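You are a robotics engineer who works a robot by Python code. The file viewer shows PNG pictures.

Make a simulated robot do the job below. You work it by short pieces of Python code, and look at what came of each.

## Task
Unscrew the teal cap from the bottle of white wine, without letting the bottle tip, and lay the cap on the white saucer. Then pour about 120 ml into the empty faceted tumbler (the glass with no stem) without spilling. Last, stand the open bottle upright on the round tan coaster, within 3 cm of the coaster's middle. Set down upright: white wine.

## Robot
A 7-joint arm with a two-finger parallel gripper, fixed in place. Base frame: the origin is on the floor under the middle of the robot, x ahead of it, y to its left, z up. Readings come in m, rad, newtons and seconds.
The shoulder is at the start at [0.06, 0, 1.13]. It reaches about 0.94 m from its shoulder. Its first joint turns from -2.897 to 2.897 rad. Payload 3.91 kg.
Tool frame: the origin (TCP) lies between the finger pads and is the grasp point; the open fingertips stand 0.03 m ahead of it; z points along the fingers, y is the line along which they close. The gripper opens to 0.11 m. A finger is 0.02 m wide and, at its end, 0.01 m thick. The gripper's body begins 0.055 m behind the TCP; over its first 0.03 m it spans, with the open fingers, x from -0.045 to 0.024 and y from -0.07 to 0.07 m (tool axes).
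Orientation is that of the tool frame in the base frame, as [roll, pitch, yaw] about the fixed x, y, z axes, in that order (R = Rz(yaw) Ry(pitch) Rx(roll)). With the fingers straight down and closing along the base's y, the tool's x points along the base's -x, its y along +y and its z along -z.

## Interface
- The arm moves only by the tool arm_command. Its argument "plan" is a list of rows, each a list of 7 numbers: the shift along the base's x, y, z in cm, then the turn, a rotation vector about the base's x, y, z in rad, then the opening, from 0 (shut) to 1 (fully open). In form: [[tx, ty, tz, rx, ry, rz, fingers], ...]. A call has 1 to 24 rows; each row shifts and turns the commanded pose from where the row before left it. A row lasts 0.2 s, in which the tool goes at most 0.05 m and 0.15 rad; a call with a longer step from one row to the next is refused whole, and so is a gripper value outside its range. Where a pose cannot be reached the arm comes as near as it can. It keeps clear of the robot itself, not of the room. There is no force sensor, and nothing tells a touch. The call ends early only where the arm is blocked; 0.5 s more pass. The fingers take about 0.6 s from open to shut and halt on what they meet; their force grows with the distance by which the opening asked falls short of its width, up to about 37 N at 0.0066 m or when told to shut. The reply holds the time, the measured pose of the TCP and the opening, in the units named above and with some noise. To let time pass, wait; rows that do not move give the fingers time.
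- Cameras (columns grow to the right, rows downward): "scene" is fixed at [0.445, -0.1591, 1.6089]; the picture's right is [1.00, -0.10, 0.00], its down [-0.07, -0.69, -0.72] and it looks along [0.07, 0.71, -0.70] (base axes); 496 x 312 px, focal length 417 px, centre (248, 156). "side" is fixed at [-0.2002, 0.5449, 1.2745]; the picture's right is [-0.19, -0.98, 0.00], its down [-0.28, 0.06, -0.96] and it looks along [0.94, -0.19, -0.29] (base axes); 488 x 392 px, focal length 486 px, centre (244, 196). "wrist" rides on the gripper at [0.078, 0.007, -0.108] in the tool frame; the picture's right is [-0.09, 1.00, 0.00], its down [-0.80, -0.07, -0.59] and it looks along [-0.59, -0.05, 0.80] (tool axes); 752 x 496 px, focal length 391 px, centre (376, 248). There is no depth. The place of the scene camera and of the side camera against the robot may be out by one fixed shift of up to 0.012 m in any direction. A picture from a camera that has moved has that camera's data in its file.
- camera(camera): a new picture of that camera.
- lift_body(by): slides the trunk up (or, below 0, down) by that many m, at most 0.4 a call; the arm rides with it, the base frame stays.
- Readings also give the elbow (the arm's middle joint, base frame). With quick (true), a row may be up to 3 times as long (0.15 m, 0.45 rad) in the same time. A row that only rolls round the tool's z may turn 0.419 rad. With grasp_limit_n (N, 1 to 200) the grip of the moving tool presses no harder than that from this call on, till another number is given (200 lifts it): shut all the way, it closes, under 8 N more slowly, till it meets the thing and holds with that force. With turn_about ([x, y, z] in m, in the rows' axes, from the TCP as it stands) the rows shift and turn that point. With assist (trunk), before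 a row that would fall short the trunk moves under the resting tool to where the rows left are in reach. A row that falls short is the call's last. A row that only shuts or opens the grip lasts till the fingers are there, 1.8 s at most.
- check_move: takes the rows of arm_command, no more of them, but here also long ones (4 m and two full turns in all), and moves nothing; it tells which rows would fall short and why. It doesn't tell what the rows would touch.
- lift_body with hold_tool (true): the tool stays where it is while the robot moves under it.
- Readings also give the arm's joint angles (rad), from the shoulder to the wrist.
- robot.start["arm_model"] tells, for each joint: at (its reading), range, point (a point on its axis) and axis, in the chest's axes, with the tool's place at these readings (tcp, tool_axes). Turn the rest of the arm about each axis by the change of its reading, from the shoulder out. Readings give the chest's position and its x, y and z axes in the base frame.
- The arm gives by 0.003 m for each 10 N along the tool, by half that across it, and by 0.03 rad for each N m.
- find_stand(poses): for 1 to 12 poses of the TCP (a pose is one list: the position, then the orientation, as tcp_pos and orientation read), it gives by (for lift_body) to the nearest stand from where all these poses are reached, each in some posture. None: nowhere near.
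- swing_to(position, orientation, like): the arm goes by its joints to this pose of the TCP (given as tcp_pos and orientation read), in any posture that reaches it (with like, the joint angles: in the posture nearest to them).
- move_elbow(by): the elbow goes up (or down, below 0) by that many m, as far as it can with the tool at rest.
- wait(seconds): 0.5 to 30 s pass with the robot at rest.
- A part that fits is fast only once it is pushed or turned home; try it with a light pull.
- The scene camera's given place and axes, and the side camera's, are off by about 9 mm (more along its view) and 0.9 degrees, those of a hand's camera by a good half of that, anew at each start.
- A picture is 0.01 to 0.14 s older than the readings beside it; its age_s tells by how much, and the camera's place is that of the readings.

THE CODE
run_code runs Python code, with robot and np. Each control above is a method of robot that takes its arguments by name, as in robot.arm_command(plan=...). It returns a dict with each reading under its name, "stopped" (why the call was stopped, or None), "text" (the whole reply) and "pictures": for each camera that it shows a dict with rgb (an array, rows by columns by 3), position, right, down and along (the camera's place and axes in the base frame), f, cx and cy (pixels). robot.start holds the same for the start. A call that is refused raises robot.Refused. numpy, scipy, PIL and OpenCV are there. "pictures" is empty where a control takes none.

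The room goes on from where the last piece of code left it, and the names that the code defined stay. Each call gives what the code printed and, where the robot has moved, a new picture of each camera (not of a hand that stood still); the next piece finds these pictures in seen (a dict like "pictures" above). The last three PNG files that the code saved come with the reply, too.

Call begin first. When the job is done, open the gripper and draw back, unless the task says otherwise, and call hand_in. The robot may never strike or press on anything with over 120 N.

Request:
begin()

```text
The code runs in /workdir/runs/start0.
clock: 0.0
tcp_pos: [0.2576, 0.4133, 1.1851]
orientation: [-3.141, 0.0, -3.14]
width: 0.1099
joint angles: [-0.935, 0.227, 0.222, 1.751, -0.054, 1.169, 1.171]
elbow: [0.1235, 0.1011, 1.4922]
trunk travel left (down, up): [-0.575, 0.035]
chest position: [0.0006, 0.0008, 1.1292]
chest axes: [[1.0, 0.0004, 0.0], [-0.0004, 1.0, -0.0002], [0.0, 0.0002, 1.0]]
at 0 s; pictures: scene, wrist, side
```

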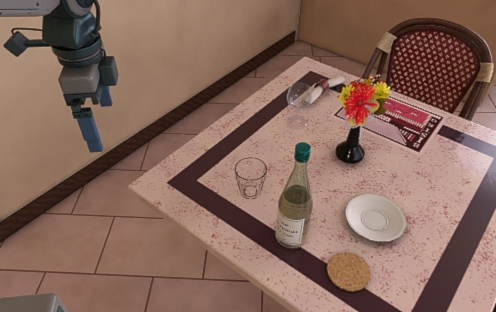

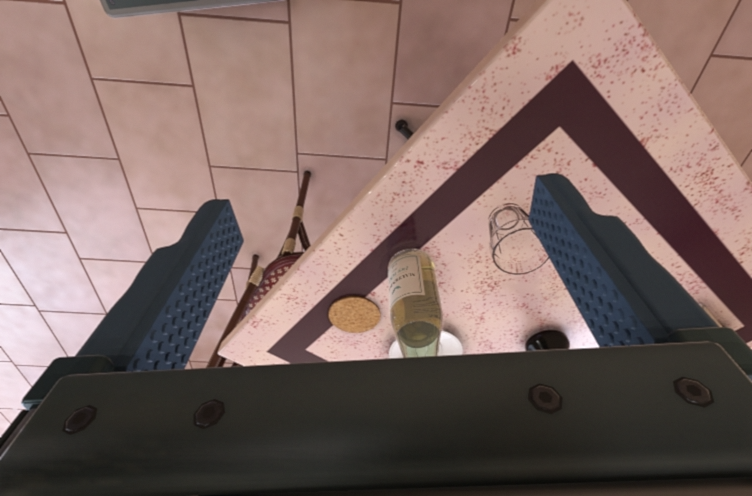

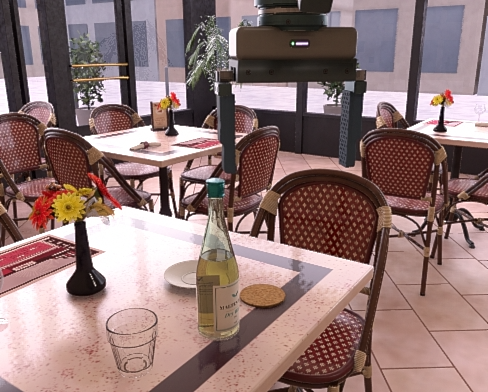

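```python
import pprint
st=robot.start
for k,v in st.items():
    if k!='pictures': print(k, v)
for k,p in st['pictures'].items():
    print(k,{a:(b if a!='rgb' else b.shape) for a,b in p.items()})
from PIL import Image
def save(p,name,scale=3,box=None):
    im=Image.fromarray(np.asarray(p['rgb']).astype(np.uint8))
    if box: im=im.crop(box)
    im=im.resize((int(im.width*scale),int(im.height*scale)),Image.LANCZOS); im.save(name)
save(st['pictures']['scene'],'scene.png',3)
save(st['pictures']['side'],'side.png',3)
save(st['pictures']['wrist'],'wrist.png',2)
print([m for m in dir(robot) if not m.startswith('_')])
```

```text
stopped None
text clock: 0.0
tcp_pos: [0.2576, 0.4133, 1.1851]
orientation: [-3.141, 0.0, -3.14]
width: 0.1099
joint angles: [-0.935, 0.227, 0.222, 1.751, -0.054, 1.169, 1.171]
elbow: [0.1235, 0.1011, 1.4922]
trunk travel left (down, up): [-0.575, 0.035]
chest position: [0.0006, 0.0008, 1.1292]
chest axes: [[1.0, 0.0004, 0.0], [-0.0004, 1.0, -0.0002], [0.0, 0.0002, 1.0]]
clock 0.0
tcp_pos [0.2576, 0.4133, 1.1851]
orientation [-3.141, 0.0, -3.14]
width 0.1099
joint angles [-0.935, 0.227, 0.222, 1.751, -0.054, 1.169, 1.171]
elbow [0.1235, 0.1011, 1.4922]
trunk travel left (down, up) [-0.575, 0.035]
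chest position [0.0006, 0.0008, 1.1292]
chest axes [[1.0, 0.0004, 0.0], [-0.0004, 1.0, -0.0002], [0.0, 0.0002, 1.0]]
arm_model {'at': [-0.93567, 0.22654, 0.22113, 1.75074, -0.05341, 1.17007, 1.17181], 'range': [[-2.86234, 2.86234], [-1.46608, 2.05949], [-2.56563, 2.56563], [0.03491, 2.56563], [-2.86234, 2.86234], [-2.00713, 2.00713], [-3.00197, 3.00197]], 'point': [[0.06, -0.0002, -0.1599], [0.06, -0.0002, 0.0001], [0.0752, 0.0204, 0.1112], [0.1253, 0.1023, 0.3621], [0.1729, 0.2101, 0.3532], [0.258, 0.4121, 0.2604], [0.258, 0.4121, 0.1904]], 'axis': [[0.0, 0.0002, -1.0], [-0.805, 0.5933, 0.0001], [0.1333, 0.1806, 0.9745], [-0.9121, 0.4069, 0.0493], [0.3575, 0.8486, -0.3899], [-0.9215, 0.3883, 0.0001], [-0.0001, 0.0002, -1.0]], 'slides': [False, False, False, False, False, False, False], 'tcp': [0.258, 0.4121, 0.0554], 'tool_axes': [[-1.0, -0.0002, 0.0001], [-0.0002, 1.0, 0.0002], [-0.0001, 0.0002, -1.0]]}
scene {'position': array([ 0.445 , -0.1591,  1.6089]), 'right': array([ 0.9951, -0.0987,  0.    ]), 'down': array([-0.0688, -0.6933, -0.7174]), 'along': array([ 0.0708,  0.7139, -0.6967]), 'f': 416.9, 'cx': 248.0, 'cy': 156.0, 'age_s': 0.033, 'rgb': (312, 496, 3)}
wrist {'position': array([0.1802, 0.4185, 1.2935]), 'right': array([ 0.087 ,  0.9962, -0.0014]), 'down': array([ 0.8001, -0.069 ,  0.5959]), 'along': array([ 0.5936, -0.0529, -0.803 ]), 'f': 391.4, 'cx': 376.0, 'cy': 248.0, 'age_s': 0.051, 'rgb': (496, 752, 3)}
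side {'position': array([-0.2002,  0.5449,  1.2745]), 'right': array([-0.1934, -0.9811,  0.    ]), 'down': array([-0.2846,  0.0561, -0.957 ]), 'along': array([ 0.9389, -0.1851, -0.2901]), 'f': 485.8, 'cx': 244.0, 'cy': 196.0, 'age_s': 0.053, 'rgb': (392, 488, 3)}
['Refused', 'start']
at 0 s; pictures: scene.png, side.png, wrist.png
```

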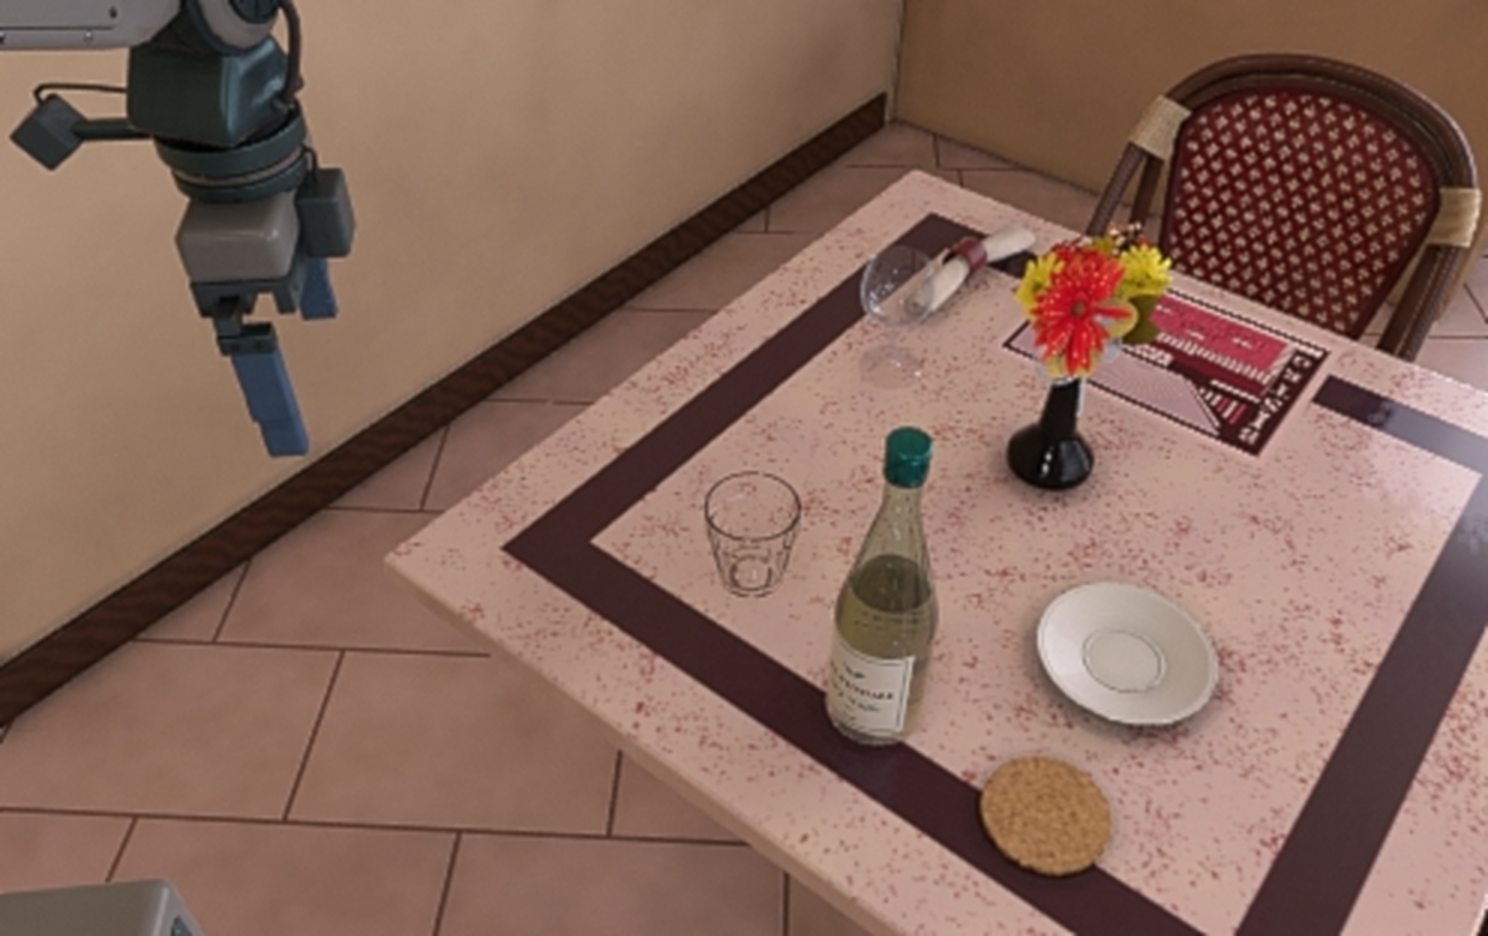

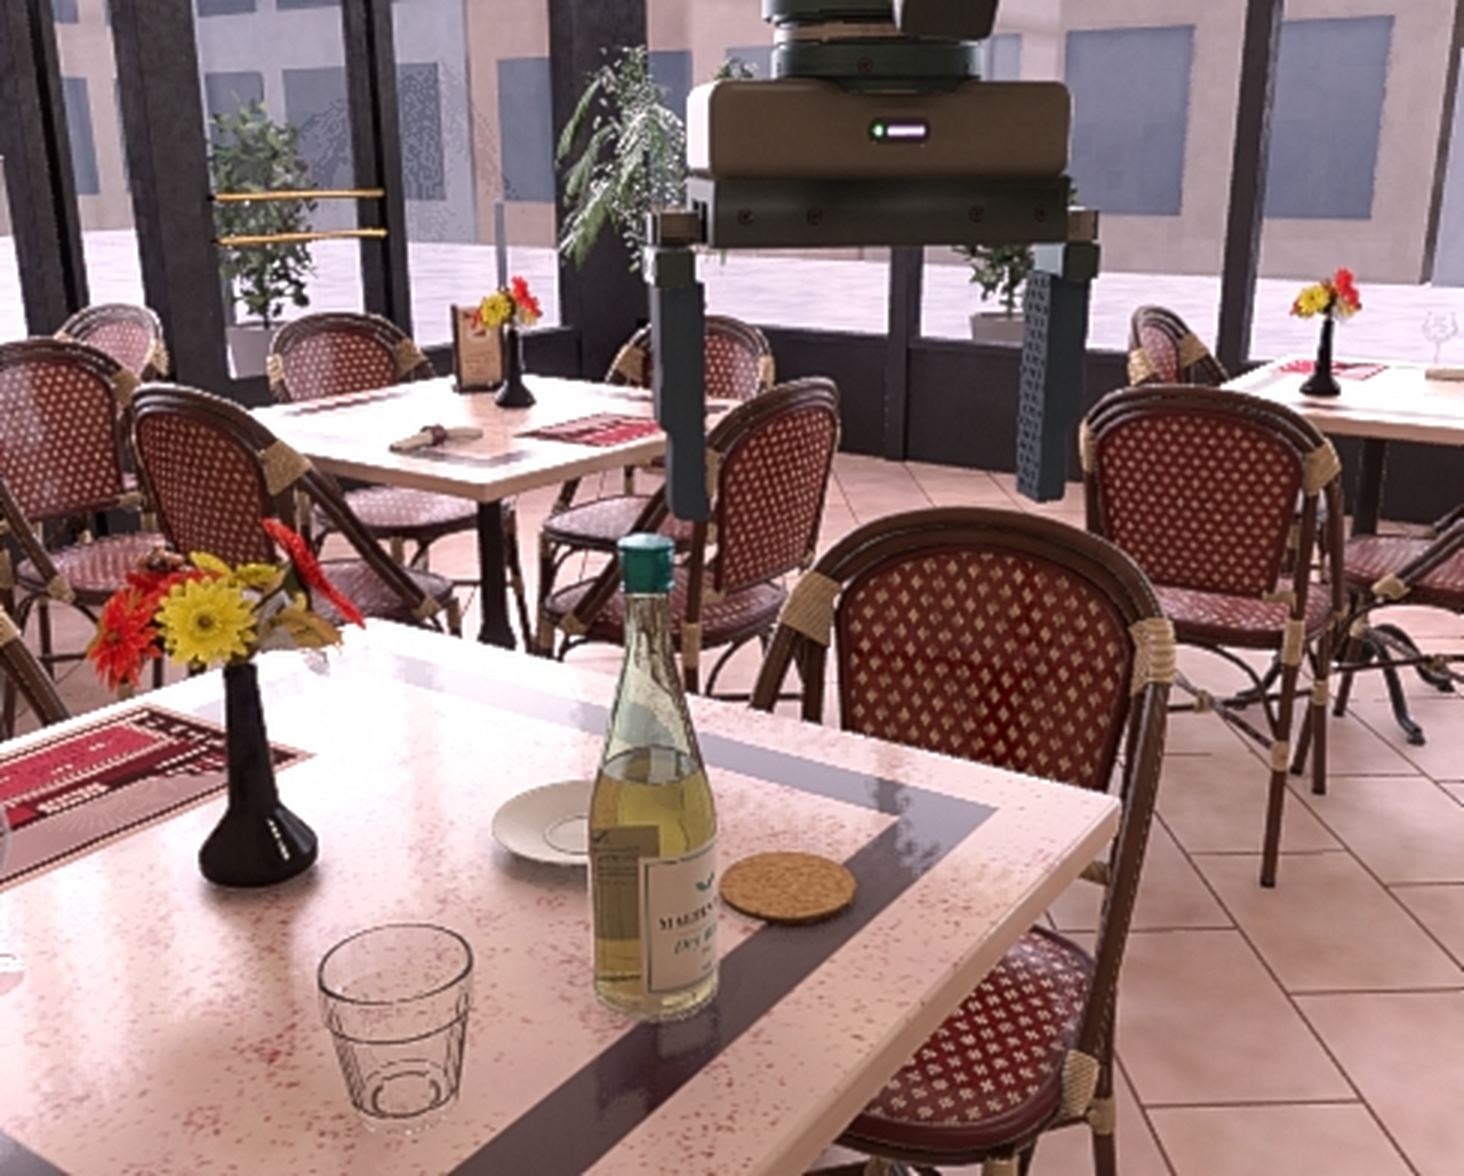

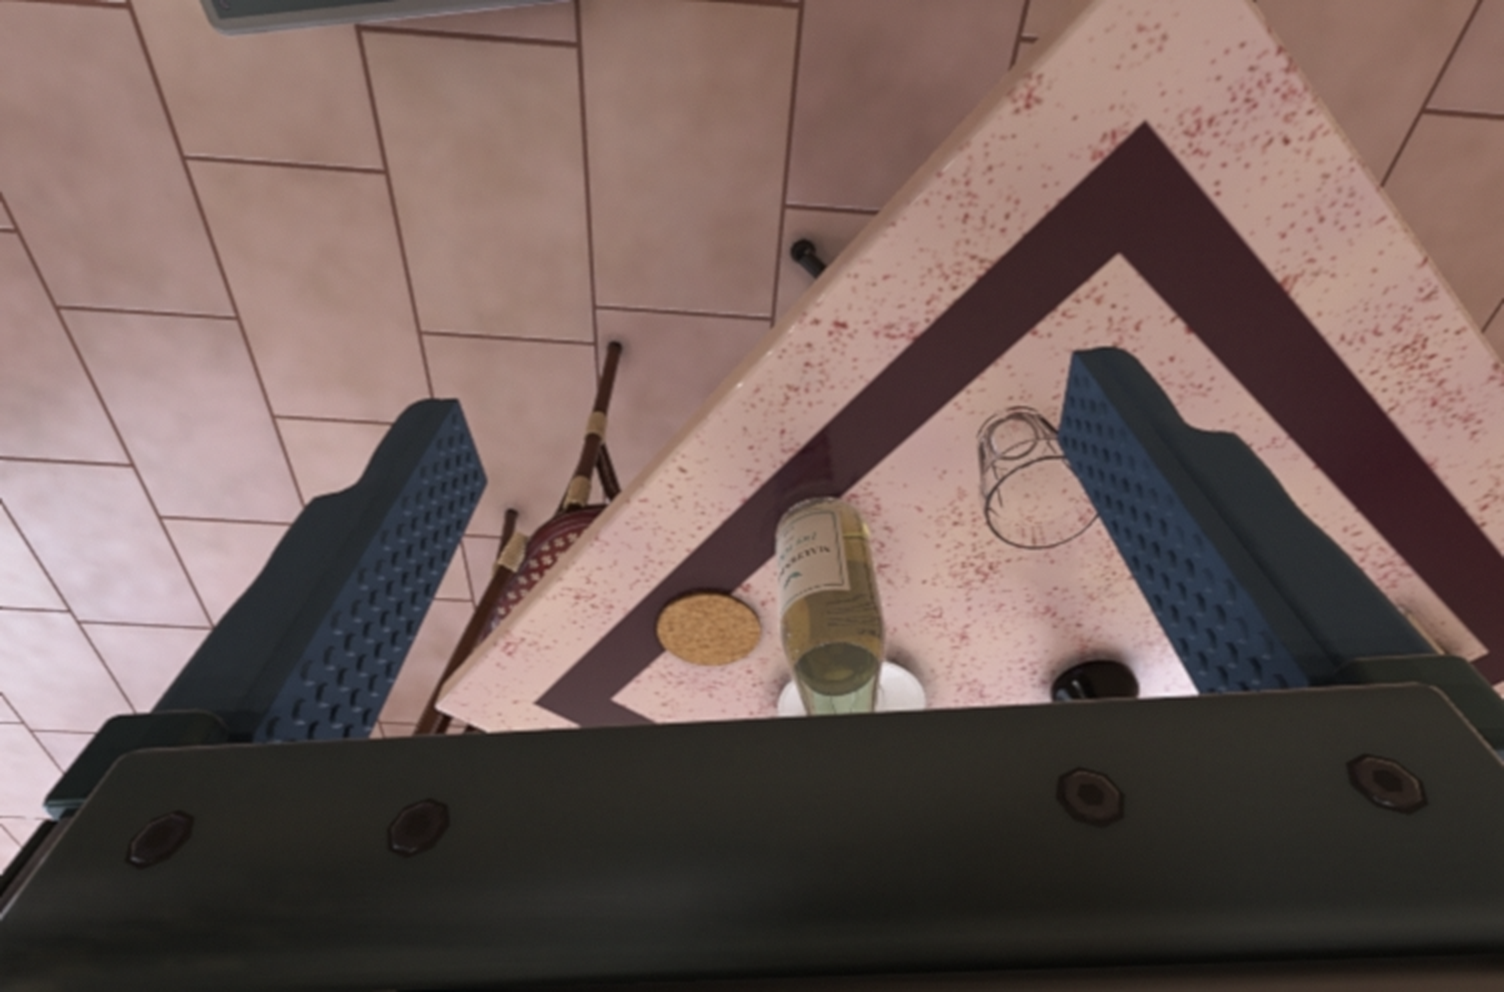

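```python
from scipy.spatial.transform import Rotation as Rot
import cv2
def ray(p,u,v):
    d=np.array(p['along'])+np.array(p['right'])*(u-p['cx'])/p['f']+np.array(p['down'])*(v-p['cy'])/p['f']
    return np.array(p['position']),d/np.linalg.norm(d)
def tri(obs):
    A=np.zeros((3,3));b=np.zeros(3);rs=[]
    for p,u,v in obs:
        o,d=ray(p,u,v);M=np.eye(3)-np.outer(d,d);A+=M;b+=M@o;rs.append((o,M))
    x=np.linalg.solve(A,b)
    return x,[round(float(np.linalg.norm(M@(x-o))),4) for o,M in rs]
def onz(p,u,v,z):
    o,d=ray(p,u,v);return o+d*(z-o[2])/d[2]
def proj(p,x):
    d=np.asarray(x)-np.array(p['position'])
    z=d@np.array(p['along'])
    return np.stack([p['cx']+p['f']*(d@np.array(p['right']))/z,p['cy']+p['f']*(d@np.array(p['down']))/z],-1)
np.set_printoptions(precision=4,suppress=True)
P=st['pictures'];S=P['scene'];D=P['side'];W=P['wrist']
print('cap top',tri([(S,909/3,440/3),(D,646/3,543/3)]))
print('coaster',tri([(S,1046/3,815/3),(D,788/3,884/3),(W,709/2,627/2)]))
print('glass rim',tri([(S,753/3,505/3),(D,396/3,964/3),(W,1045/2,502/2)]))
print('glass bot',tri([(S,752/3,575/3),(D,405/3,1098/3),(W,1014/2,436/2)]))
print('outer corner near',tri([(S,501/3,548/3),(W,1146/2,121/2)]))
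print('inner corner near',tri([(S,590/3,541/3),(W,1120/2,253/2)]))
print('outer corner right',tri([(D,1000/3,808/3),(W,535/2,704/2)]))
print('inner corner right',tri([(D,900/3,815/3),(W,610/2,699/2)]))
print('saucer',tri([(S,1125/3,660/3),(D,580/3,832/3)]))
print('vase',tri([(S,1050/3,460/3),(D,258/3,860/3)]))
```

```text
cap top (array([0.6137, 0.4332, 1.0506]), [0.0034, 0.0034])
coaster (array([0.7275, 0.3215, 0.757 ]), [0.0073, 0.003, 0.007])
glass rim (array([0.53  , 0.5905, 0.8429]), [0.0083, 0.0012, 0.0085])
glass bot (array([0.5305, 0.5908, 0.7543]), [0.0106, 0.0024, 0.0095])
outer corner near (array([0.3021, 0.6565, 0.7393]), [0.0093, 0.0093])
inner corner near (array([0.3857, 0.6521, 0.7465]), [0.0099, 0.0099])
outer corner right (array([0.8376, 0.1203, 0.7508]), [0.0057, 0.0057])
inner corner right (array([0.8286, 0.2072, 0.7573]), [0.0035, 0.0035])
saucer (array([0.8324, 0.457 , 0.7587]), [0.0068, 0.0068])
vase (array([0.8343, 0.6997, 0.7592]), [0.0048, 0.0048])
at 0 s; pictures: none, as the robot has not moved
```

```python
import pickle,time
cur={'r':st}
def Rof(r): return Rot.from_euler('xyz',r['orientation'])
def pose():
    r=cur['r'];return np.array(r['tcp_pos']),Rof(r)
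cmd={'p':np.array(st['tcp_pos']),'R':Rof(st),'g':1.0}
def show(r):
    print('t',r['clock'],'pos',r['tcp_pos'],'ori',r['orientation'],'w',r['width'],'q',r['joint angles'],'elb',r['elbow'],'stop',r['stopped'])
def rows_to(p,R,g=None,v=0.03,w=0.1,p0=None,R0=None,n=None):
    p0=cmd['p'] if p0 is None else p0;R0=cmd['R'] if R0 is None else R0
    g=cmd['g'] if g is None else g
    dp=np.asarray(p)-p0;rv=(R*R0.inv()).as_rotvec()
    if n is None: n=max(1,int(np.ceil(max(np.linalg.norm(dp)/v,np.linalg.norm(rv)/w)-1e-9)))
    return [list(map(float,np.r_[dp*100/n,rv/n,g])) for i in range(n)]
def run(rows,verbose=True,**kw):
    for i in range(0,len(rows),24):
        ch=rows[i:i+24]
        r=robot.arm_command(plan=ch,**kw);cur['r']=r
        for row in ch:
            cmd['p']=cmd['p']+np.array(row[:3])/100;cmd['R']=Rot.from_rotvec(row[3:6])*cmd['R'];cmd['g']=row[6]
        if r['stopped']:
            print('STOPPED',r['text']);cmd['p'],cmd['R']=pose();return r
    if verbose: show(r)
    return r
def goto(p,R=None,g=None,v=0.03,w=0.1,**kw):
    R=cmd['R'] if R is None else R
    return run(rows_to(p,R,g,v,w),**kw)
def toolR(yaw,tilt,roll=0):
    # tilt 0: fingers down, camera on the side away from yaw; tilt 90: fingers level along yaw, camera above
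    return Rot.from_euler('z',yaw,degrees=True)*Rot.from_euler('y',-tilt,degrees=True)*Rot.from_matrix([[-1,0,0],[0,1,0],[0,0,-1]])*Rot.from_euler('z',roll,degrees=True)
views=[]
def snap(c='wrist',keep=True):
    r=robot.camera(camera=c);p=r['pictures'][c]
    if 'tcp_pos' in r:
        p['tcp']=np.array(r['tcp_pos']);p['R']=Rof(r).as_matrix()
    else:
        p['tcp']=pose()[0];p['R']=pose()[1].as_matrix()
    p['cam']=c
    if keep: views.append(p)
    return p
p=snap();print({k:v for k,v in p.items() if k!='rgb'})
rows=rows_to([0.42,0.42,1.20],toolR(10,10))
print(robot.check_move(plan=rows)['text'])
r=run(rows)
print(r['text'], r['pictures'].keys())
p=snap();save(p,'w.png',2)
```

```text
{'position': array([0.1802, 0.4185, 1.2935]), 'right': array([ 0.087 ,  0.9962, -0.0014]), 'down': array([ 0.8001, -0.069 ,  0.5959]), 'along': array([ 0.5936, -0.0529, -0.803 ]), 'f': 391.4, 'cx': 376.0, 'cy': 248.0, 'age_s': 0.051, 'tcp': array([0.2576, 0.4133, 1.1851]), 'R': array([[-1.    , -0.0016,  0.    ],
       [-0.0016,  1.    , -0.0006],
       [ 0.    , -0.0006, -1.    ]]), 'cam': 'wrist'}
every row is in reach
t 1.7 pos [0.422, 0.4188, 1.201] ori [3.139, 0.175, -2.967] w 0.1099 q [-0.787, 0.394, 0.157, 1.47, -0.194, 1.159, 0.819] elb [0.1819, 0.1309, 1.4663] stop None
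clock: 1.7
tcp_pos: [0.422, 0.4188, 1.201]
orientation: [3.139, 0.175, -2.967]
width: 0.1099
joint angles: [-0.787, 0.394, 0.157, 1.47, -0.194, 1.159, 0.819]
elbow: [0.1819, 0.1309, 1.4663]
joints allow a turn about the tool's z of: [2.967, -4.363]
trunk travel left (down, up): [-0.575, 0.035]
chest position: [0.0004, 0.0007, 1.1292]
chest axes: [[1.0, -0.0001, 0.0002], [0.0001, 1.0, -0.0001], [-0.0002, 0.0001, 1.0]] dict_keys([])
at 2 s; pictures: scene, wrist, side, w.png
```

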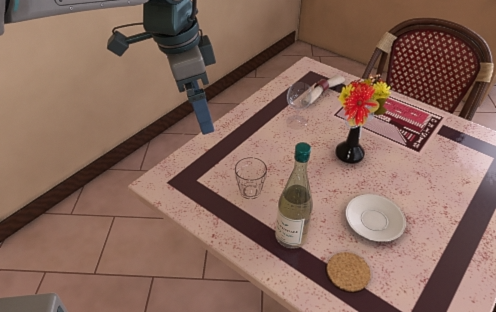

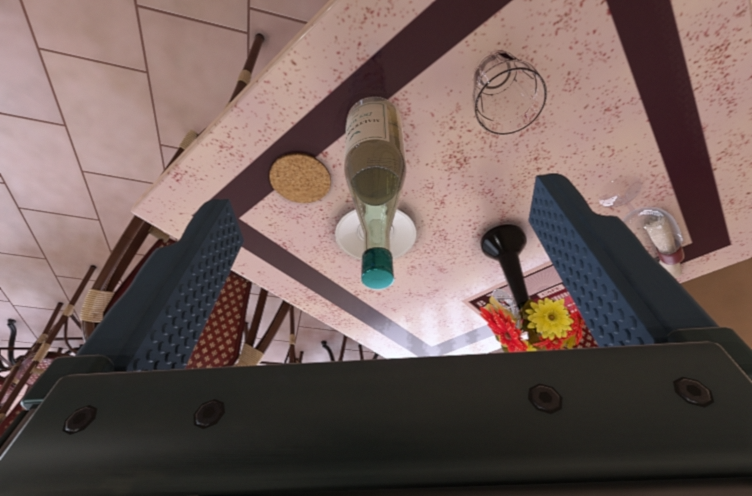

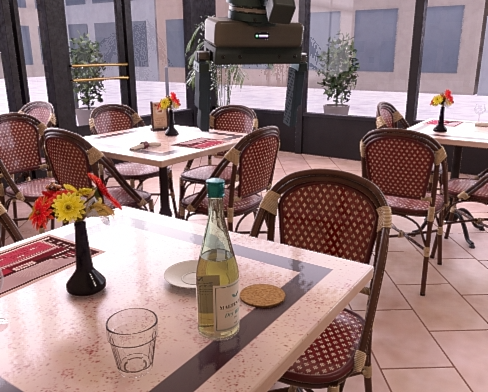

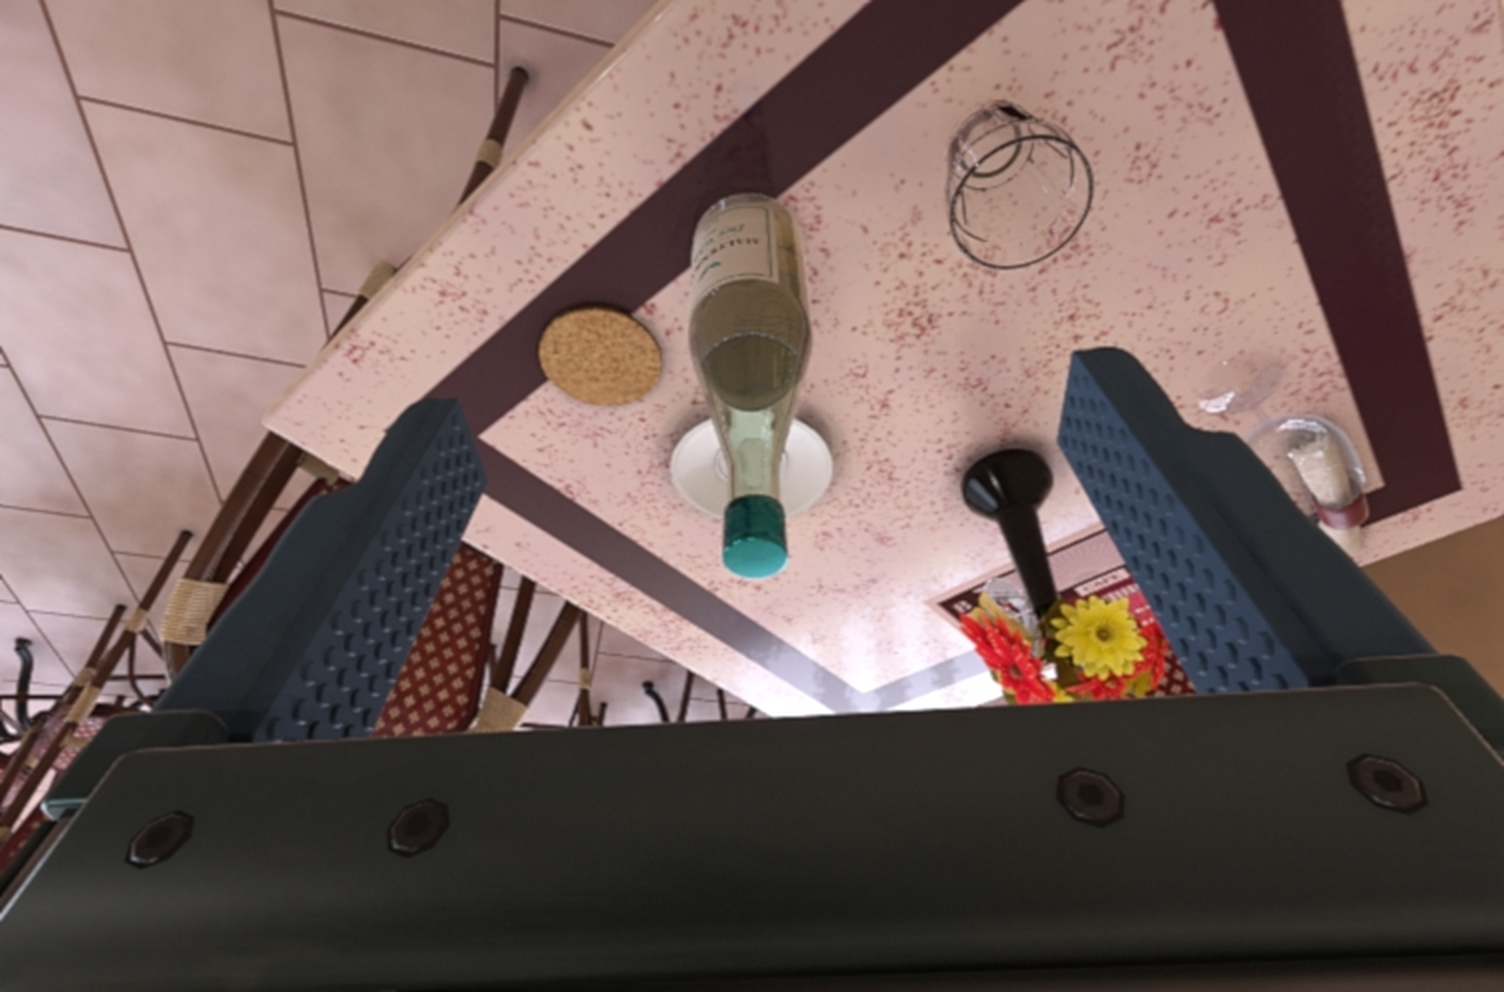

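```python
poses=[([0.45,0.58,1.17],toolR(-15,0)),([0.58,0.52,1.17],toolR(-50,-10)),([0.60,0.30,1.17],toolR(30,-5)),([0.62,0.26,1.17],toolR(85,5)),([0.50,0.34,1.15],toolR(50,0))]
ims=[]
for pp,RR in poses:
    rows=rows_to(pp,RR,v=0.04,w=0.13)
    t=robot.check_move(plan=rows)['text']
    if 'every row' not in t: print(pp,t);continue
    run(rows);robot.wait(seconds=0.5)
    p=snap();ims.append(p['rgb'])
while len(ims)<6: ims.append(np.zeros_like(ims[0]))
Image.fromarray(np.vstack([np.hstack(ims[0:2]),np.hstack(ims[2:4]),np.hstack(ims[4:6])])).save('m.png')
```

```text
[0.45, 0.58, 1.17] would fall short: row 5 (row 5: the arm is stretched; short by 0.007 m and 0.017 rad; no clear posture reaches the last pose from here; it does with the tool turned by [0.506, -0.14, 0.0] rad about the base axes; with assist the robot looks for a place from which the rows are in reach)
[0.58, 0.52, 1.17] would fall short: row 8, 9 (row 8: the arm is stretched; short by 0.022 m and 0.122 rad; no clear posture reaches the last pose from here; it does with the tool turned by [0.332, -0.401, -0.087] rad about the base axes; with assist the robot looks for a place from which the rows are in reach)
t 3.4 pos [0.5989, 0.2987, 1.1702] ori [-3.14, -0.086, -2.621] w 0.1099 q [-0.417, 0.742, 0.183, 0.976, -0.12, 1.52, 0.049] elb [0.3199, 0.1194, 1.3863] stop None
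t 5.9 pos [0.621, 0.2597, 1.1698] ori [3.139, 0.087, -1.659] w 0.1099 q [-0.187, 0.677, 0.403, 1.129, -0.18, 1.333, -0.941] elb [0.3186, 0.065, 1.4044] stop None
t 7.9 pos [0.5009, 0.3417, 1.1513] ori [-3.138, 0.002, -2.27] w 0.1099 q [-0.466, 0.515, 0.284, 1.435, -0.15, 1.211, -0.103] elb [0.2509, 0.1069, 1.4458] stop None
at 8 s; pictures: scene, wrist, side, m.png
```

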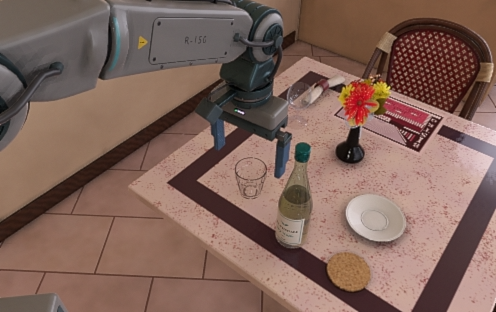

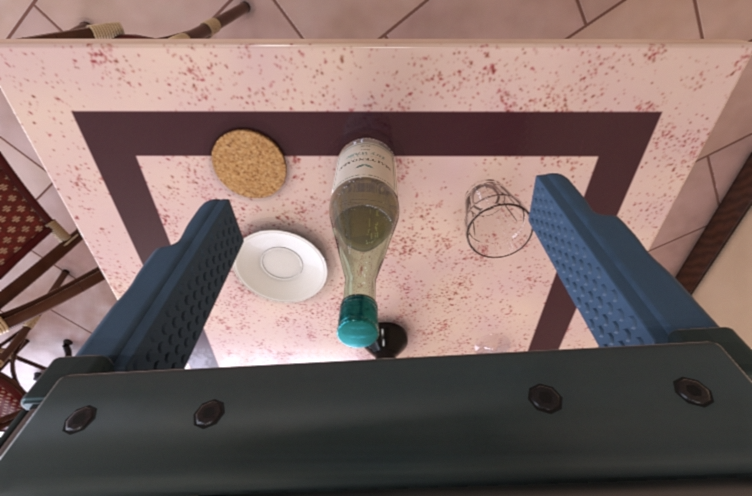

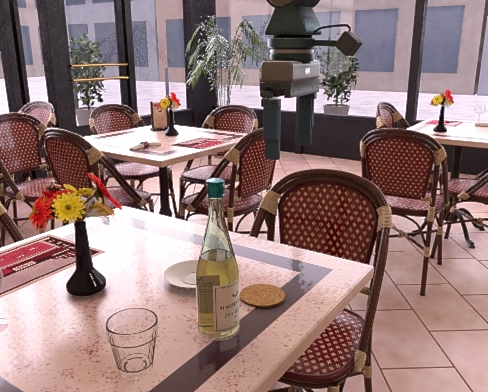

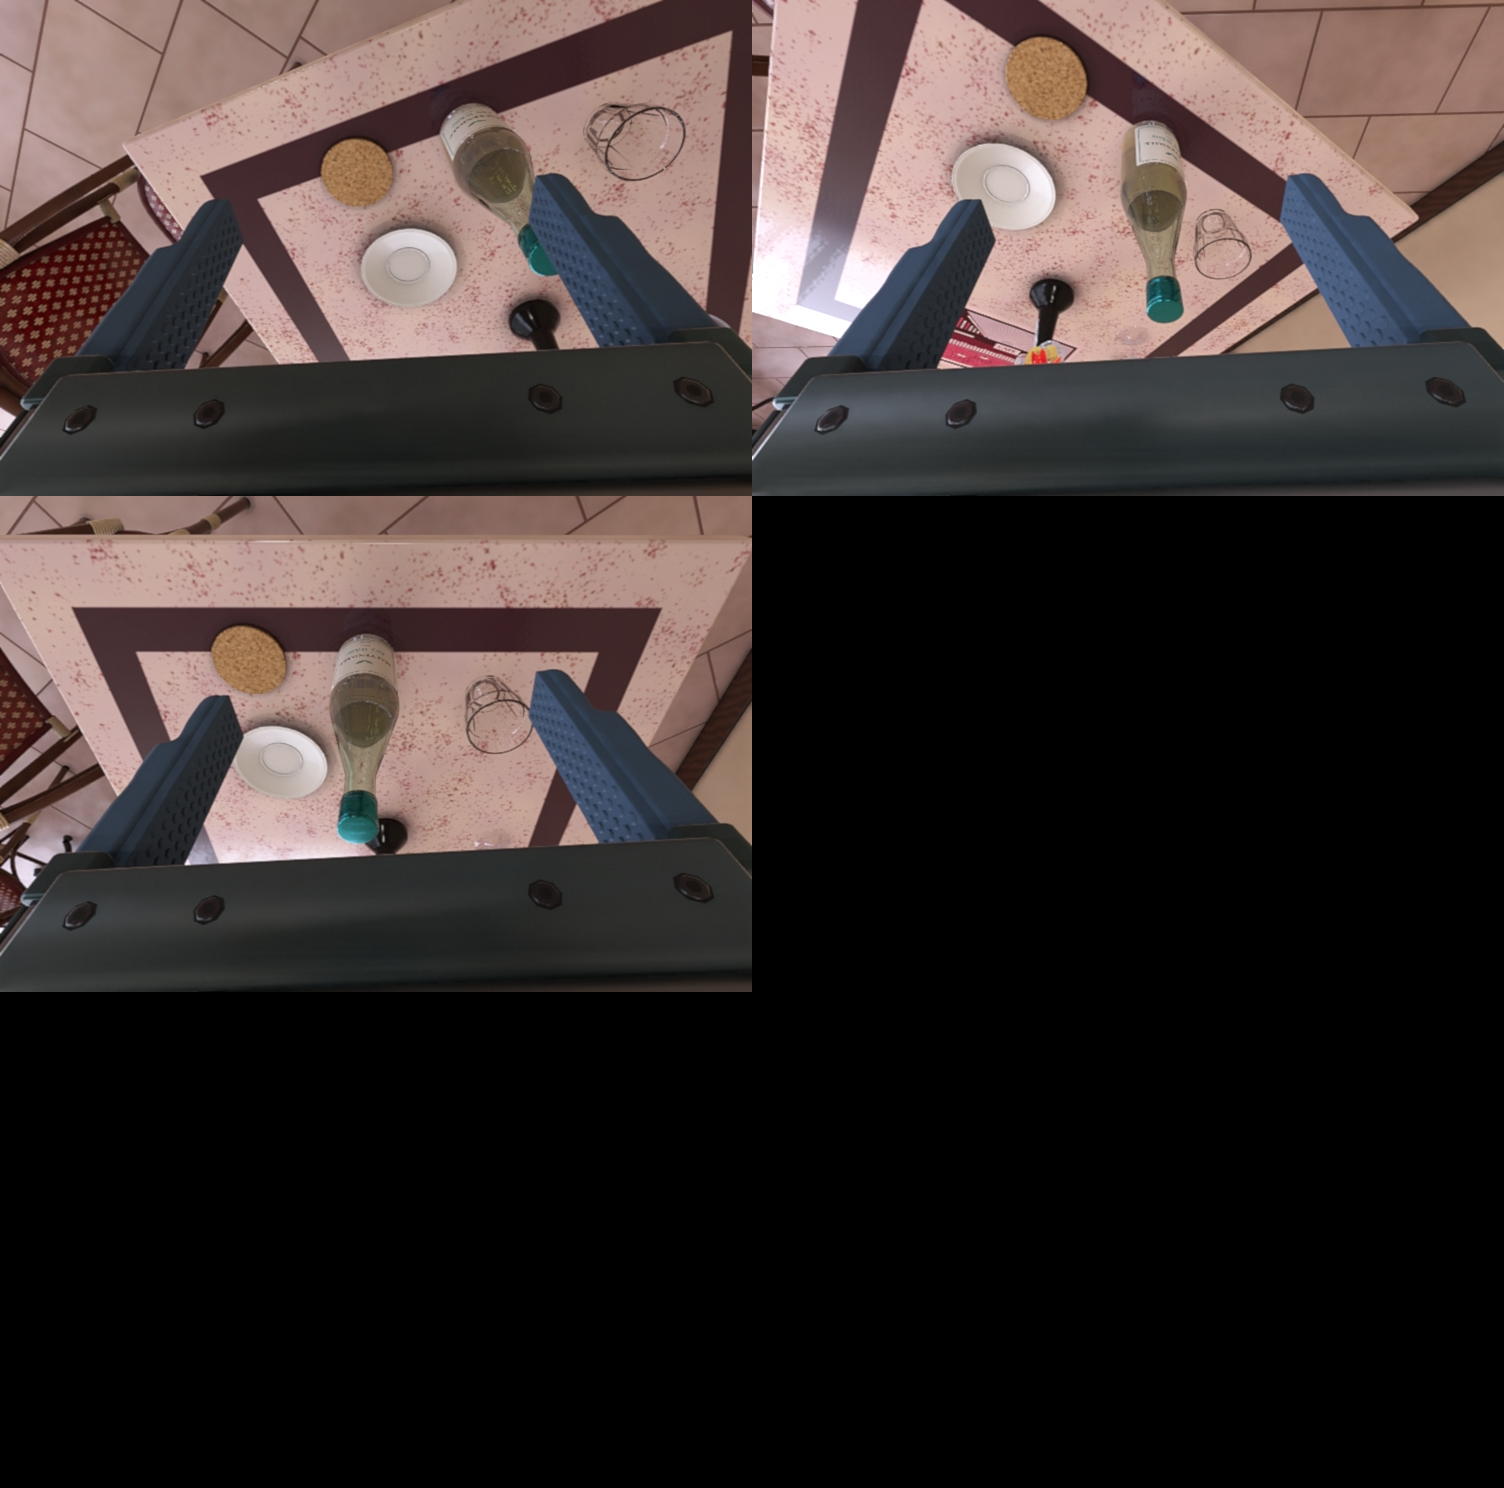

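```python
poses=[([0.40,0.50,1.15],toolR(-15,0)),([0.38,0.56,1.12],toolR(-40,5)),([0.42,0.52,1.00],toolR(25,10)),([0.40,0.50,0.92],toolR(30,25))]
ims=[]
for pp,RR in poses:
    rows=rows_to(pp,RR,v=0.04,w=0.13)
    t=robot.check_move(plan=rows)['text']
    if 'every row' not in t: print(pp,t);continue
    run(rows);robot.wait(seconds=0.5)
    p=snap();ims.append(p['rgb'])
def mosaic(ims,name,cols=2):
    ims=list(ims)
    while len(ims)%cols: ims.append(np.zeros_like(ims[0]))
    Image.fromarray(np.vstack([np.hstack(ims[i:i+cols]) for i in range(0,len(ims),cols)])).save(name)
mosaic(ims,'m.png')
```

```text
t 10.7 pos [0.4002, 0.4976, 1.1517] ori [-3.139, 0.002, 2.88] w 0.1099 q [-0.923, 0.639, 0.084, 1.203, -0.054, 1.306, 1.267] elb [0.2131, 0.2067, 1.4151] stop None
t 12.6 pos [0.3811, 0.5594, 1.1193] ori [3.139, 0.092, 2.446] w 0.1099 q [-1.096, 0.796, -0.035, 1.011, -0.066, 1.351, 1.782] elb [0.1979, 0.2655, 1.3682] stop None
t 15.2 pos [0.4201, 0.5221, 1.0002] ori [3.138, 0.175, -2.703] w 0.1099 q [-0.881, 0.789, 0.18, 1.4, -0.295, 0.829, 0.745] elb [0.2399, 0.2288, 1.3699] stop None
t 16.8 pos [0.4006, 0.4999, 0.9198] ori [3.135, 0.438, -2.623] w 0.1099 q [-1.133, 0.789, -0.12, 1.745, -0.524, 0.262, 1.025] elb [0.1914, 0.2628, 1.37] stop None
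at 17 s; pictures: scene, wrist, side, m.png
```

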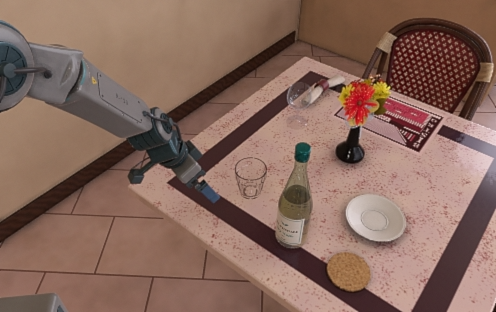

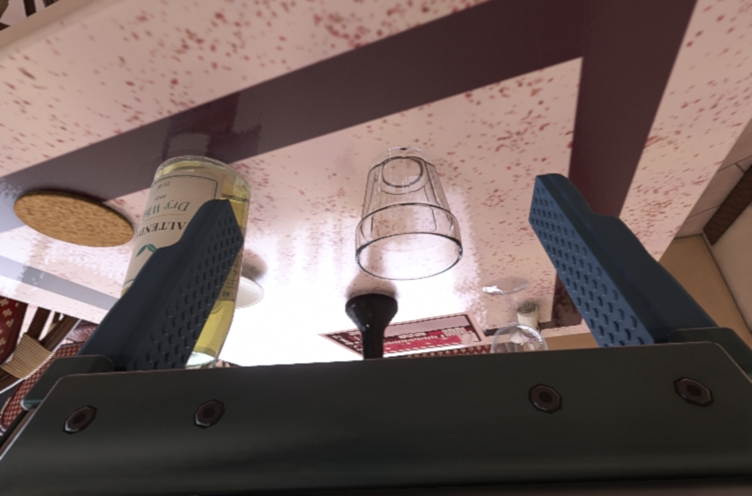

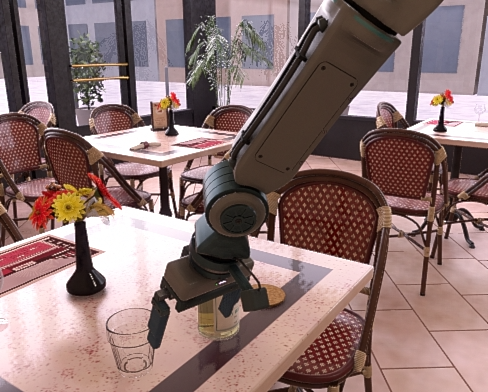

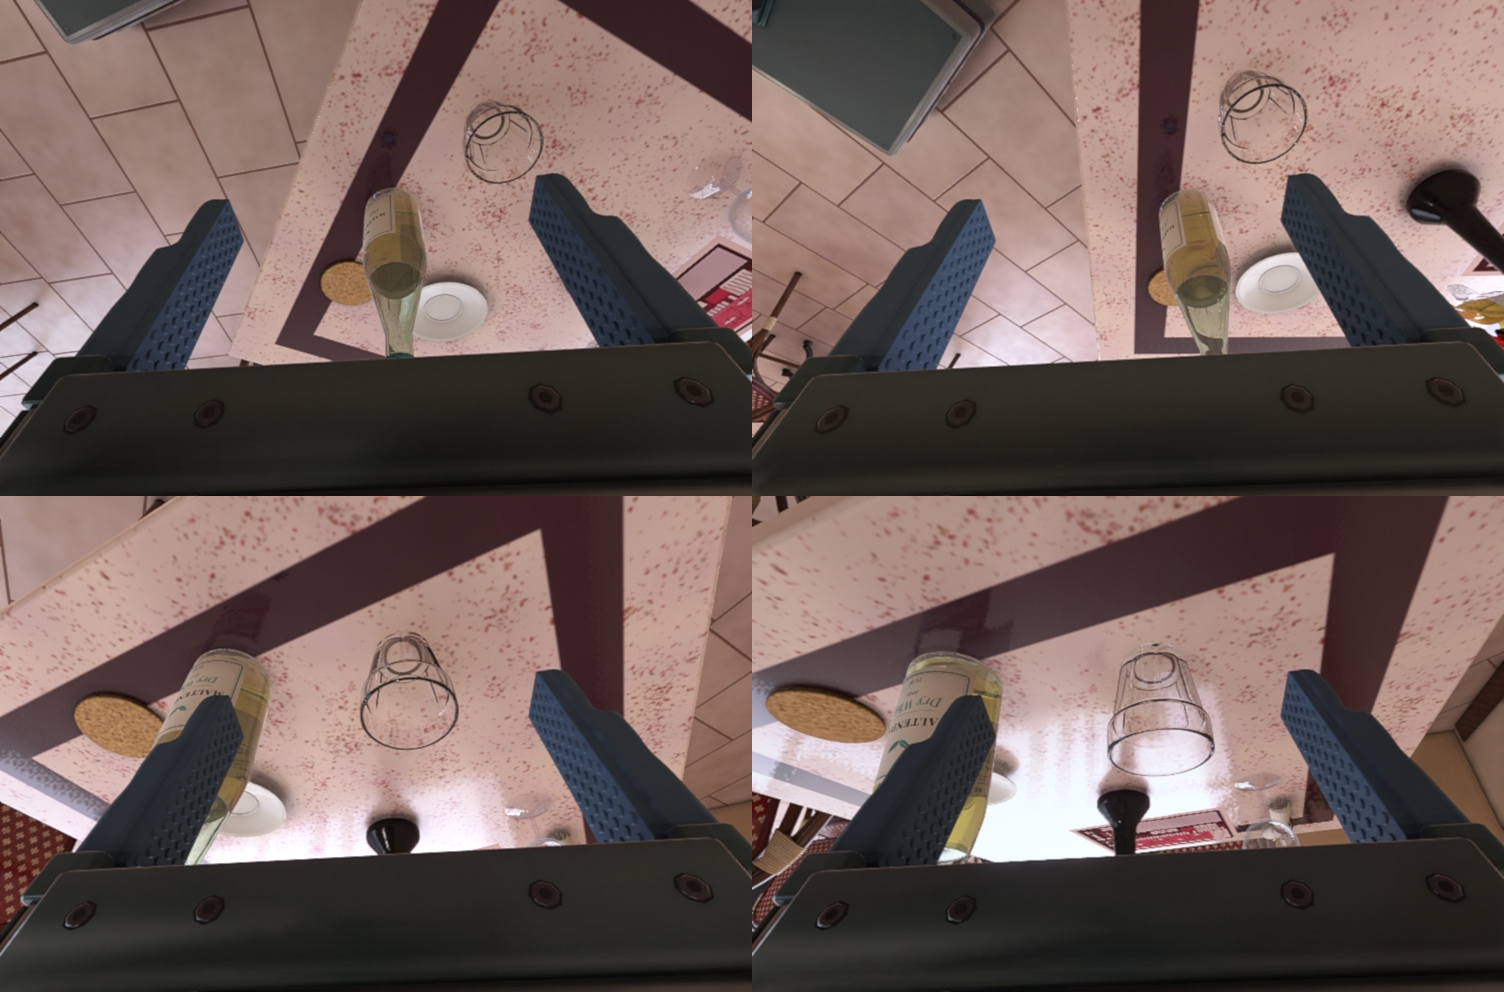

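```python
from scipy.optimize import least_squares
# averaged fixed-camera pictures
def avgsnap(c,n=4):
    ps=[snap(c,keep=False) for i in range(n)]
    p=dict(ps[-1]);p['rgb']=np.mean([q['rgb'].astype(float) for q in ps],0).astype(np.uint8);return p
S=dict(S);S['cam']='scene';D=dict(D);D['cam']='side'
allv=views+[S,D]
RES=0.001;X0,Y0,NX,NY=0.15,0.0,1100,1200
gx,gy=np.meshgrid(X0+RES*np.arange(NX),Y0+RES*np.arange(NY))
gmask=np.ones((496,752),np.uint8)
cv2.fillPoly(gmask,[np.array([[0,380],[150,240],[200,192],[236,192],[250,240],[195,360],[590,338],[522,218],[530,168],[570,168],[630,212],[730,320],[752,320],[752,496],[0,496]])],0)
def ortho(p,z):
    uv=proj(p,np.stack([gx,gy,np.full_like(gx,z)],-1))-0.5
    dep=(np.stack([gx,gy,np.full_like(gx,z)],-1)-p['position'])@p['along']
    im=cv2.remap(np.asarray(p['rgb']).astype(np.uint8),uv[...,0].astype(np.float32),uv[...,1].astype(np.float32),cv2.INTER_CUBIC)
    m=gmask if p['cam']=='wrist' else np.ones(p['rgb'].shape[:2],np.uint8)
    mm=cv2.remap(m,uv[...,0].astype(np.float32),uv[...,1].astype(np.float32),cv2.INTER_NEAREST)*(dep>0.05)
    return im,mm.astype(np.uint8)
def feat(im):
    g=np.log(im[...,1].astype(np.float32)+10)
    return cv2.GaussianBlur(g,(0,0),1.2)-cv2.GaussianBlur(g,(0,0),6)
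tabpoly=np.array([[0.22,0.66],[0.84,0.04],[1.45,0.65],[0.83,1.27]],np.float32)
def matches(vs,z,srch=25,h=20,thr=0.7,step=30):
    O=[ortho(p,z) for p in vs];F=[feat(o[0]) for o in O];M=[cv2.erode(o[1],np.ones((2*h+9,2*h+9),np.uint8)) for o in O]
    out=[]
    for i in range(len(vs)):
        for j in range(i+1,len(vs)):
            for y in range(60,NY-60,step):
                for x in range(60,NX-60,step):
                    if not(M[i][y,x] and M[j][y,x]):continue
                    if cv2.pointPolygonTest(tabpoly,(float(gx[y,x]),float(gy[y,x])),True)<0.03: continue
                    T=F[i][y-h:y+h+1,x-h:x+h+1]
                    if T.std()>0.07: continue
                    c=cv2.matchTemplate(F[j][y-h-srch:y+h+srch+1,x-h-srch:x+h+srch+1],T,cv2.TM_CCOEFF_NORMED)
                    _,mx,_,(a,b)=cv2.minMaxLoc(c)
                    if mx<thr or a in(0,2*srch) or b in (0,2*srch):continue
                    cxx=c[b,a-1]-2*mx+c[b,a+1];cyy=c[b-1,a]-2*mx+c[b+1,a];cxy=(c[b+1,a+1]+c[b-1,a-1]-c[b+1,a-1]-c[b-1,a+1])/4
                    if np.linalg.eigvalsh([[cxx,cxy],[cxy,cyy]])[1]>-0.02: continue
                    da,db=-np.linalg.solve([[cxx,cxy],[cxy,cyy]],[(c[b,a+1]-c[b,a-1])/2,(c[b+1,a]-c[b-1,a])/2])
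                    P1=np.array([gx[y,x],gy[y,x],z]);P2=P1+RES*np.array([a+da-srch,b+db-srch,0])
                    out.append((i,j,*proj(vs[i],P1),*proj(vs[j],P2)))
    return np.array(out),O
t0=time.time()
MM,O=matches(allv,0.75);print(len(MM),time.time()-t0)
cnt=np.zeros((len(allv),)*2,int)
for m in MM: cnt[int(m[0]),int(m[1])]+=1
print(cnt)
```

```text
1887 5.7125465869903564
[[  0  45  19  32  23  27   9  36  15  26  21]
 [  0   0  59  65  57  71  18  54  25  96  40]
 [  0   0   0  63  41  43  11  20   7  77  23]
 [  0   0   0   0  41  35  25  50   9 104  25]
 [  0   0   0   0   0  40  33  42  14  60  31]
 [  0   0   0   0   0   0  14  51  24  23  38]
 [  0   0   0   0   0   0   0  24   4  12  25]
 [  0   0   0   0   0   0   0   0  26  38  31]
 [  0   0   0   0   0   0   0   0   0   7  13]
 [  0   0   0   0   0   0   0   0   0   0  25]
 [  0   0   0   0   0   0   0   0   0   0   0]]
at 17 s; pictures: none, as the robot has not moved
```

```python
def camR(p): return np.stack([p['right'],p['down'],p['along']],1)
def corr(p,x6,extra=None):
    Rc=camR(p);q=dict(p)
    U,_,Vt=np.linalg.svd(Rc);Rc=U@Vt
    pos=np.array(p['position'])+Rc@x6[:3];Rn=Rc@Rot.from_rotvec(x6[3:6]).as_matrix()
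    if extra is not None:
        pos=pos+extra[:3];Rn=Rot.from_rotvec(extra[3:]).as_matrix()@Rn
    q['position']=pos;q['right'],q['down'],q['along']=Rn.T
    return q
def onz_v(p,uv,z):
    d=p['along']+np.outer((uv[:,0]-p['cx'])/p['f'],p['right'])+np.outer((uv[:,1]-p['cy'])/p['f'],p['down'])
    return p['position']+d*((z-p['position'][2])/d[:,2])[:,None]
nW=len(views)
def build(x):
    cs=[corr(p,x[0:6],x[19+6*i:25+6*i]) for i,p in enumerate(allv[:nW])]+[corr(S,x[6:12]),corr(D,x[12:18])]
    return cs
groups={}
for m in MM: groups.setdefault((int(m[0]),int(m[1])),[]).append(m[2:])
groups={k:np.array(v) for k,v in groups.items()}
def resid(x):
    cs=build(x);r=[]
    for (i,j),g in groups.items():
        a=onz_v(cs[i],g[:,:2],x[18]);b=onz_v(cs[j],g[:,2:],x[18])
        e=((a-b)[:,:2]/0.0005)
        n=np.linalg.norm(e,axis=1,keepdims=True)+1e-9
        r.append((e*np.sqrt(np.log1p(n**2))/n).ravel())
    r.append(x[0:3]/0.004);r.append(x[3:6]/0.008)
    r.append(x[6:9]/0.012);r.append(x[9:12]/0.015);r.append(x[12:15]/0.012);r.append(x[15:18]/0.015)
    e=x[19:].reshape(-1,6);r.append((e[:,:3]/0.0003).ravel());r.append((e[:,3:]/0.001).ravel())
    return np.concatenate(r)
x0=np.zeros(19+6*nW);x0[18]=0.75
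sol=least_squares(resid,x0,x_scale=0.001)
X=sol.x;print('wrist',X[:6],'scene',X[6:12],'side',X[12:18],'z',X[18]);print(X[19:].reshape(-1,6))
r=resid(X);print(np.percentile(np.abs(r),[50,90,99]))
C=np.linalg.inv(sol.jac.T@sol.jac);print(np.sqrt(np.diag(C))[:19])
```

```text
wrist [-0.0018 -0.0078  0.0111 -0.0072 -0.0016 -0.0032] scene [-0.0012 -0.0002 -0.0007  0.0073  0.0101  0.0012] side [-0.0011  0.0058  0.0052  0.0013 -0.0042  0.0033] z 0.747885226808197
[[-0.0003  0.0001  0.0002  0.001   0.0012 -0.0002]
 [ 0.0004 -0.0001 -0.0001  0.0007  0.0009 -0.0005]
 [ 0.0004 -0.      0.      0.     -0.0017  0.0008]
 [-0.0003  0.      0.0002  0.0004  0.0003  0.    ]
 [-0.0005  0.0002 -0.0002 -0.001  -0.0004  0.0011]
 [-0.0008  0.0004 -0.0002 -0.0001  0.0012 -0.0001]
 [ 0.0003 -0.     -0.0001 -0.0005 -0.0002 -0.0003]
 [ 0.0005 -0.0002  0.0002 -0.0002 -0.0001  0.    ]
 [ 0.0002 -0.0005 -0.      0.0013 -0.0008 -0.0003]]
[0.2054 0.9702 2.0218]
[0.0004 0.0007 0.0007 0.0004 0.0009 0.001  0.001  0.0008 0.0011 0.0004
 0.001  0.0009 0.0011 0.001  0.0009 0.0003 0.0013 0.0004 0.001 ]
at 17 s; pictures: none, as the robot has not moved
```

```python
def fix(p):
    c=p.get('cam') or ('wrist' if p['rgb'].shape[1]==752 else 'scene' if p['rgb'].shape[1]==496 else 'side')
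    q=corr(p,{'wrist':X[0:6],'scene':X[6:12],'side':X[12:18]}[c]);q['cam']=c;return q
p=views[1]
for lab,q in(('raw',p),('fix',fix(p))):
    print(lab,[proj(q,p['tcp']+p['R']@np.array([a,b,0.03])).round(1) for b in(-0.055,0.055) for a in (0.01,-0.01)])
    print(p['R'].T@(q['position']-p['tcp']))
print('seen (228.5,200) (243,241) (536.5,176) (529,219)')
def und(p,uv,k,fs):
    c=np.array([p['cx'],p['cy']]);n=(uv-c)/p['f'];r2=(n**2).sum(1,keepdims=True)
    return c+n*(1+fs+k*r2)*p['f']
def resid2(y):
    x=y[:-6];cs=build(x);r=[];kk=y[-6:].reshape(3,2)
    ki=lambda i: kk[0] if i<nW else kk[i-nW+1]
    for (i,j),g in groups.items():
        a=onz_v(cs[i],und(cs[i],g[:,:2],*ki(i)),x[18]);b=onz_v(cs[j],und(cs[j],g[:,2:],*ki(j)),x[18])
        e=((a-b)[:,:2]/0.0005)
        n=np.linalg.norm(e,axis=1,keepdims=True)+1e-9
        r.append((e*np.sqrt(np.log1p(n**2))/n).ravel())
    r.append(x[0:3]/0.004);r.append(x[3:6]/0.008)
    r.append(x[6:9]/0.012);r.append(x[9:12]/0.015);r.append(x[12:15]/0.012);r.append(x[15:18]/0.015)
    e=x[19:].reshape(-1,6);r.append((e[:,:3]/0.0003).ravel());r.append((e[:,3:]/0.001).ravel());r.append(y[-6:]/0.03)
    return np.concatenate(r)
sol2=least_squares(resid2,np.r_[X,np.zeros(6)],x_scale=0.001)
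print(sol.cost,sol2.cost,sol2.x[:19],sol2.x[-6:])
```

```text
raw [array([236.2, 187.6]), array([250.1, 229.3]), array([516.3, 165.4]), array([510.3, 210.2])]
[ 0.0782  0.007  -0.1098]
fix [array([231. , 200.7]), array([246.3, 244.1]), array([533.6, 178.3]), array([525.5, 225.2])]
[ 0.078   0.0052 -0.0962]
seen (228.5,200) (243,241) (536.5,176) (529,219)
645.0168140597184 642.3601024256844 [-0.0019 -0.0077  0.0108 -0.007  -0.0012 -0.0034 -0.0012 -0.0008 -0.0024
  0.0068  0.01    0.0013 -0.0011  0.0059  0.0069  0.0011 -0.0044  0.0033
  0.7481] [-0.001  -0.0015 -0.0043 -0.0022  0.0027 -0.0004]
at 17 s; pictures: none, as the robot has not moved
```

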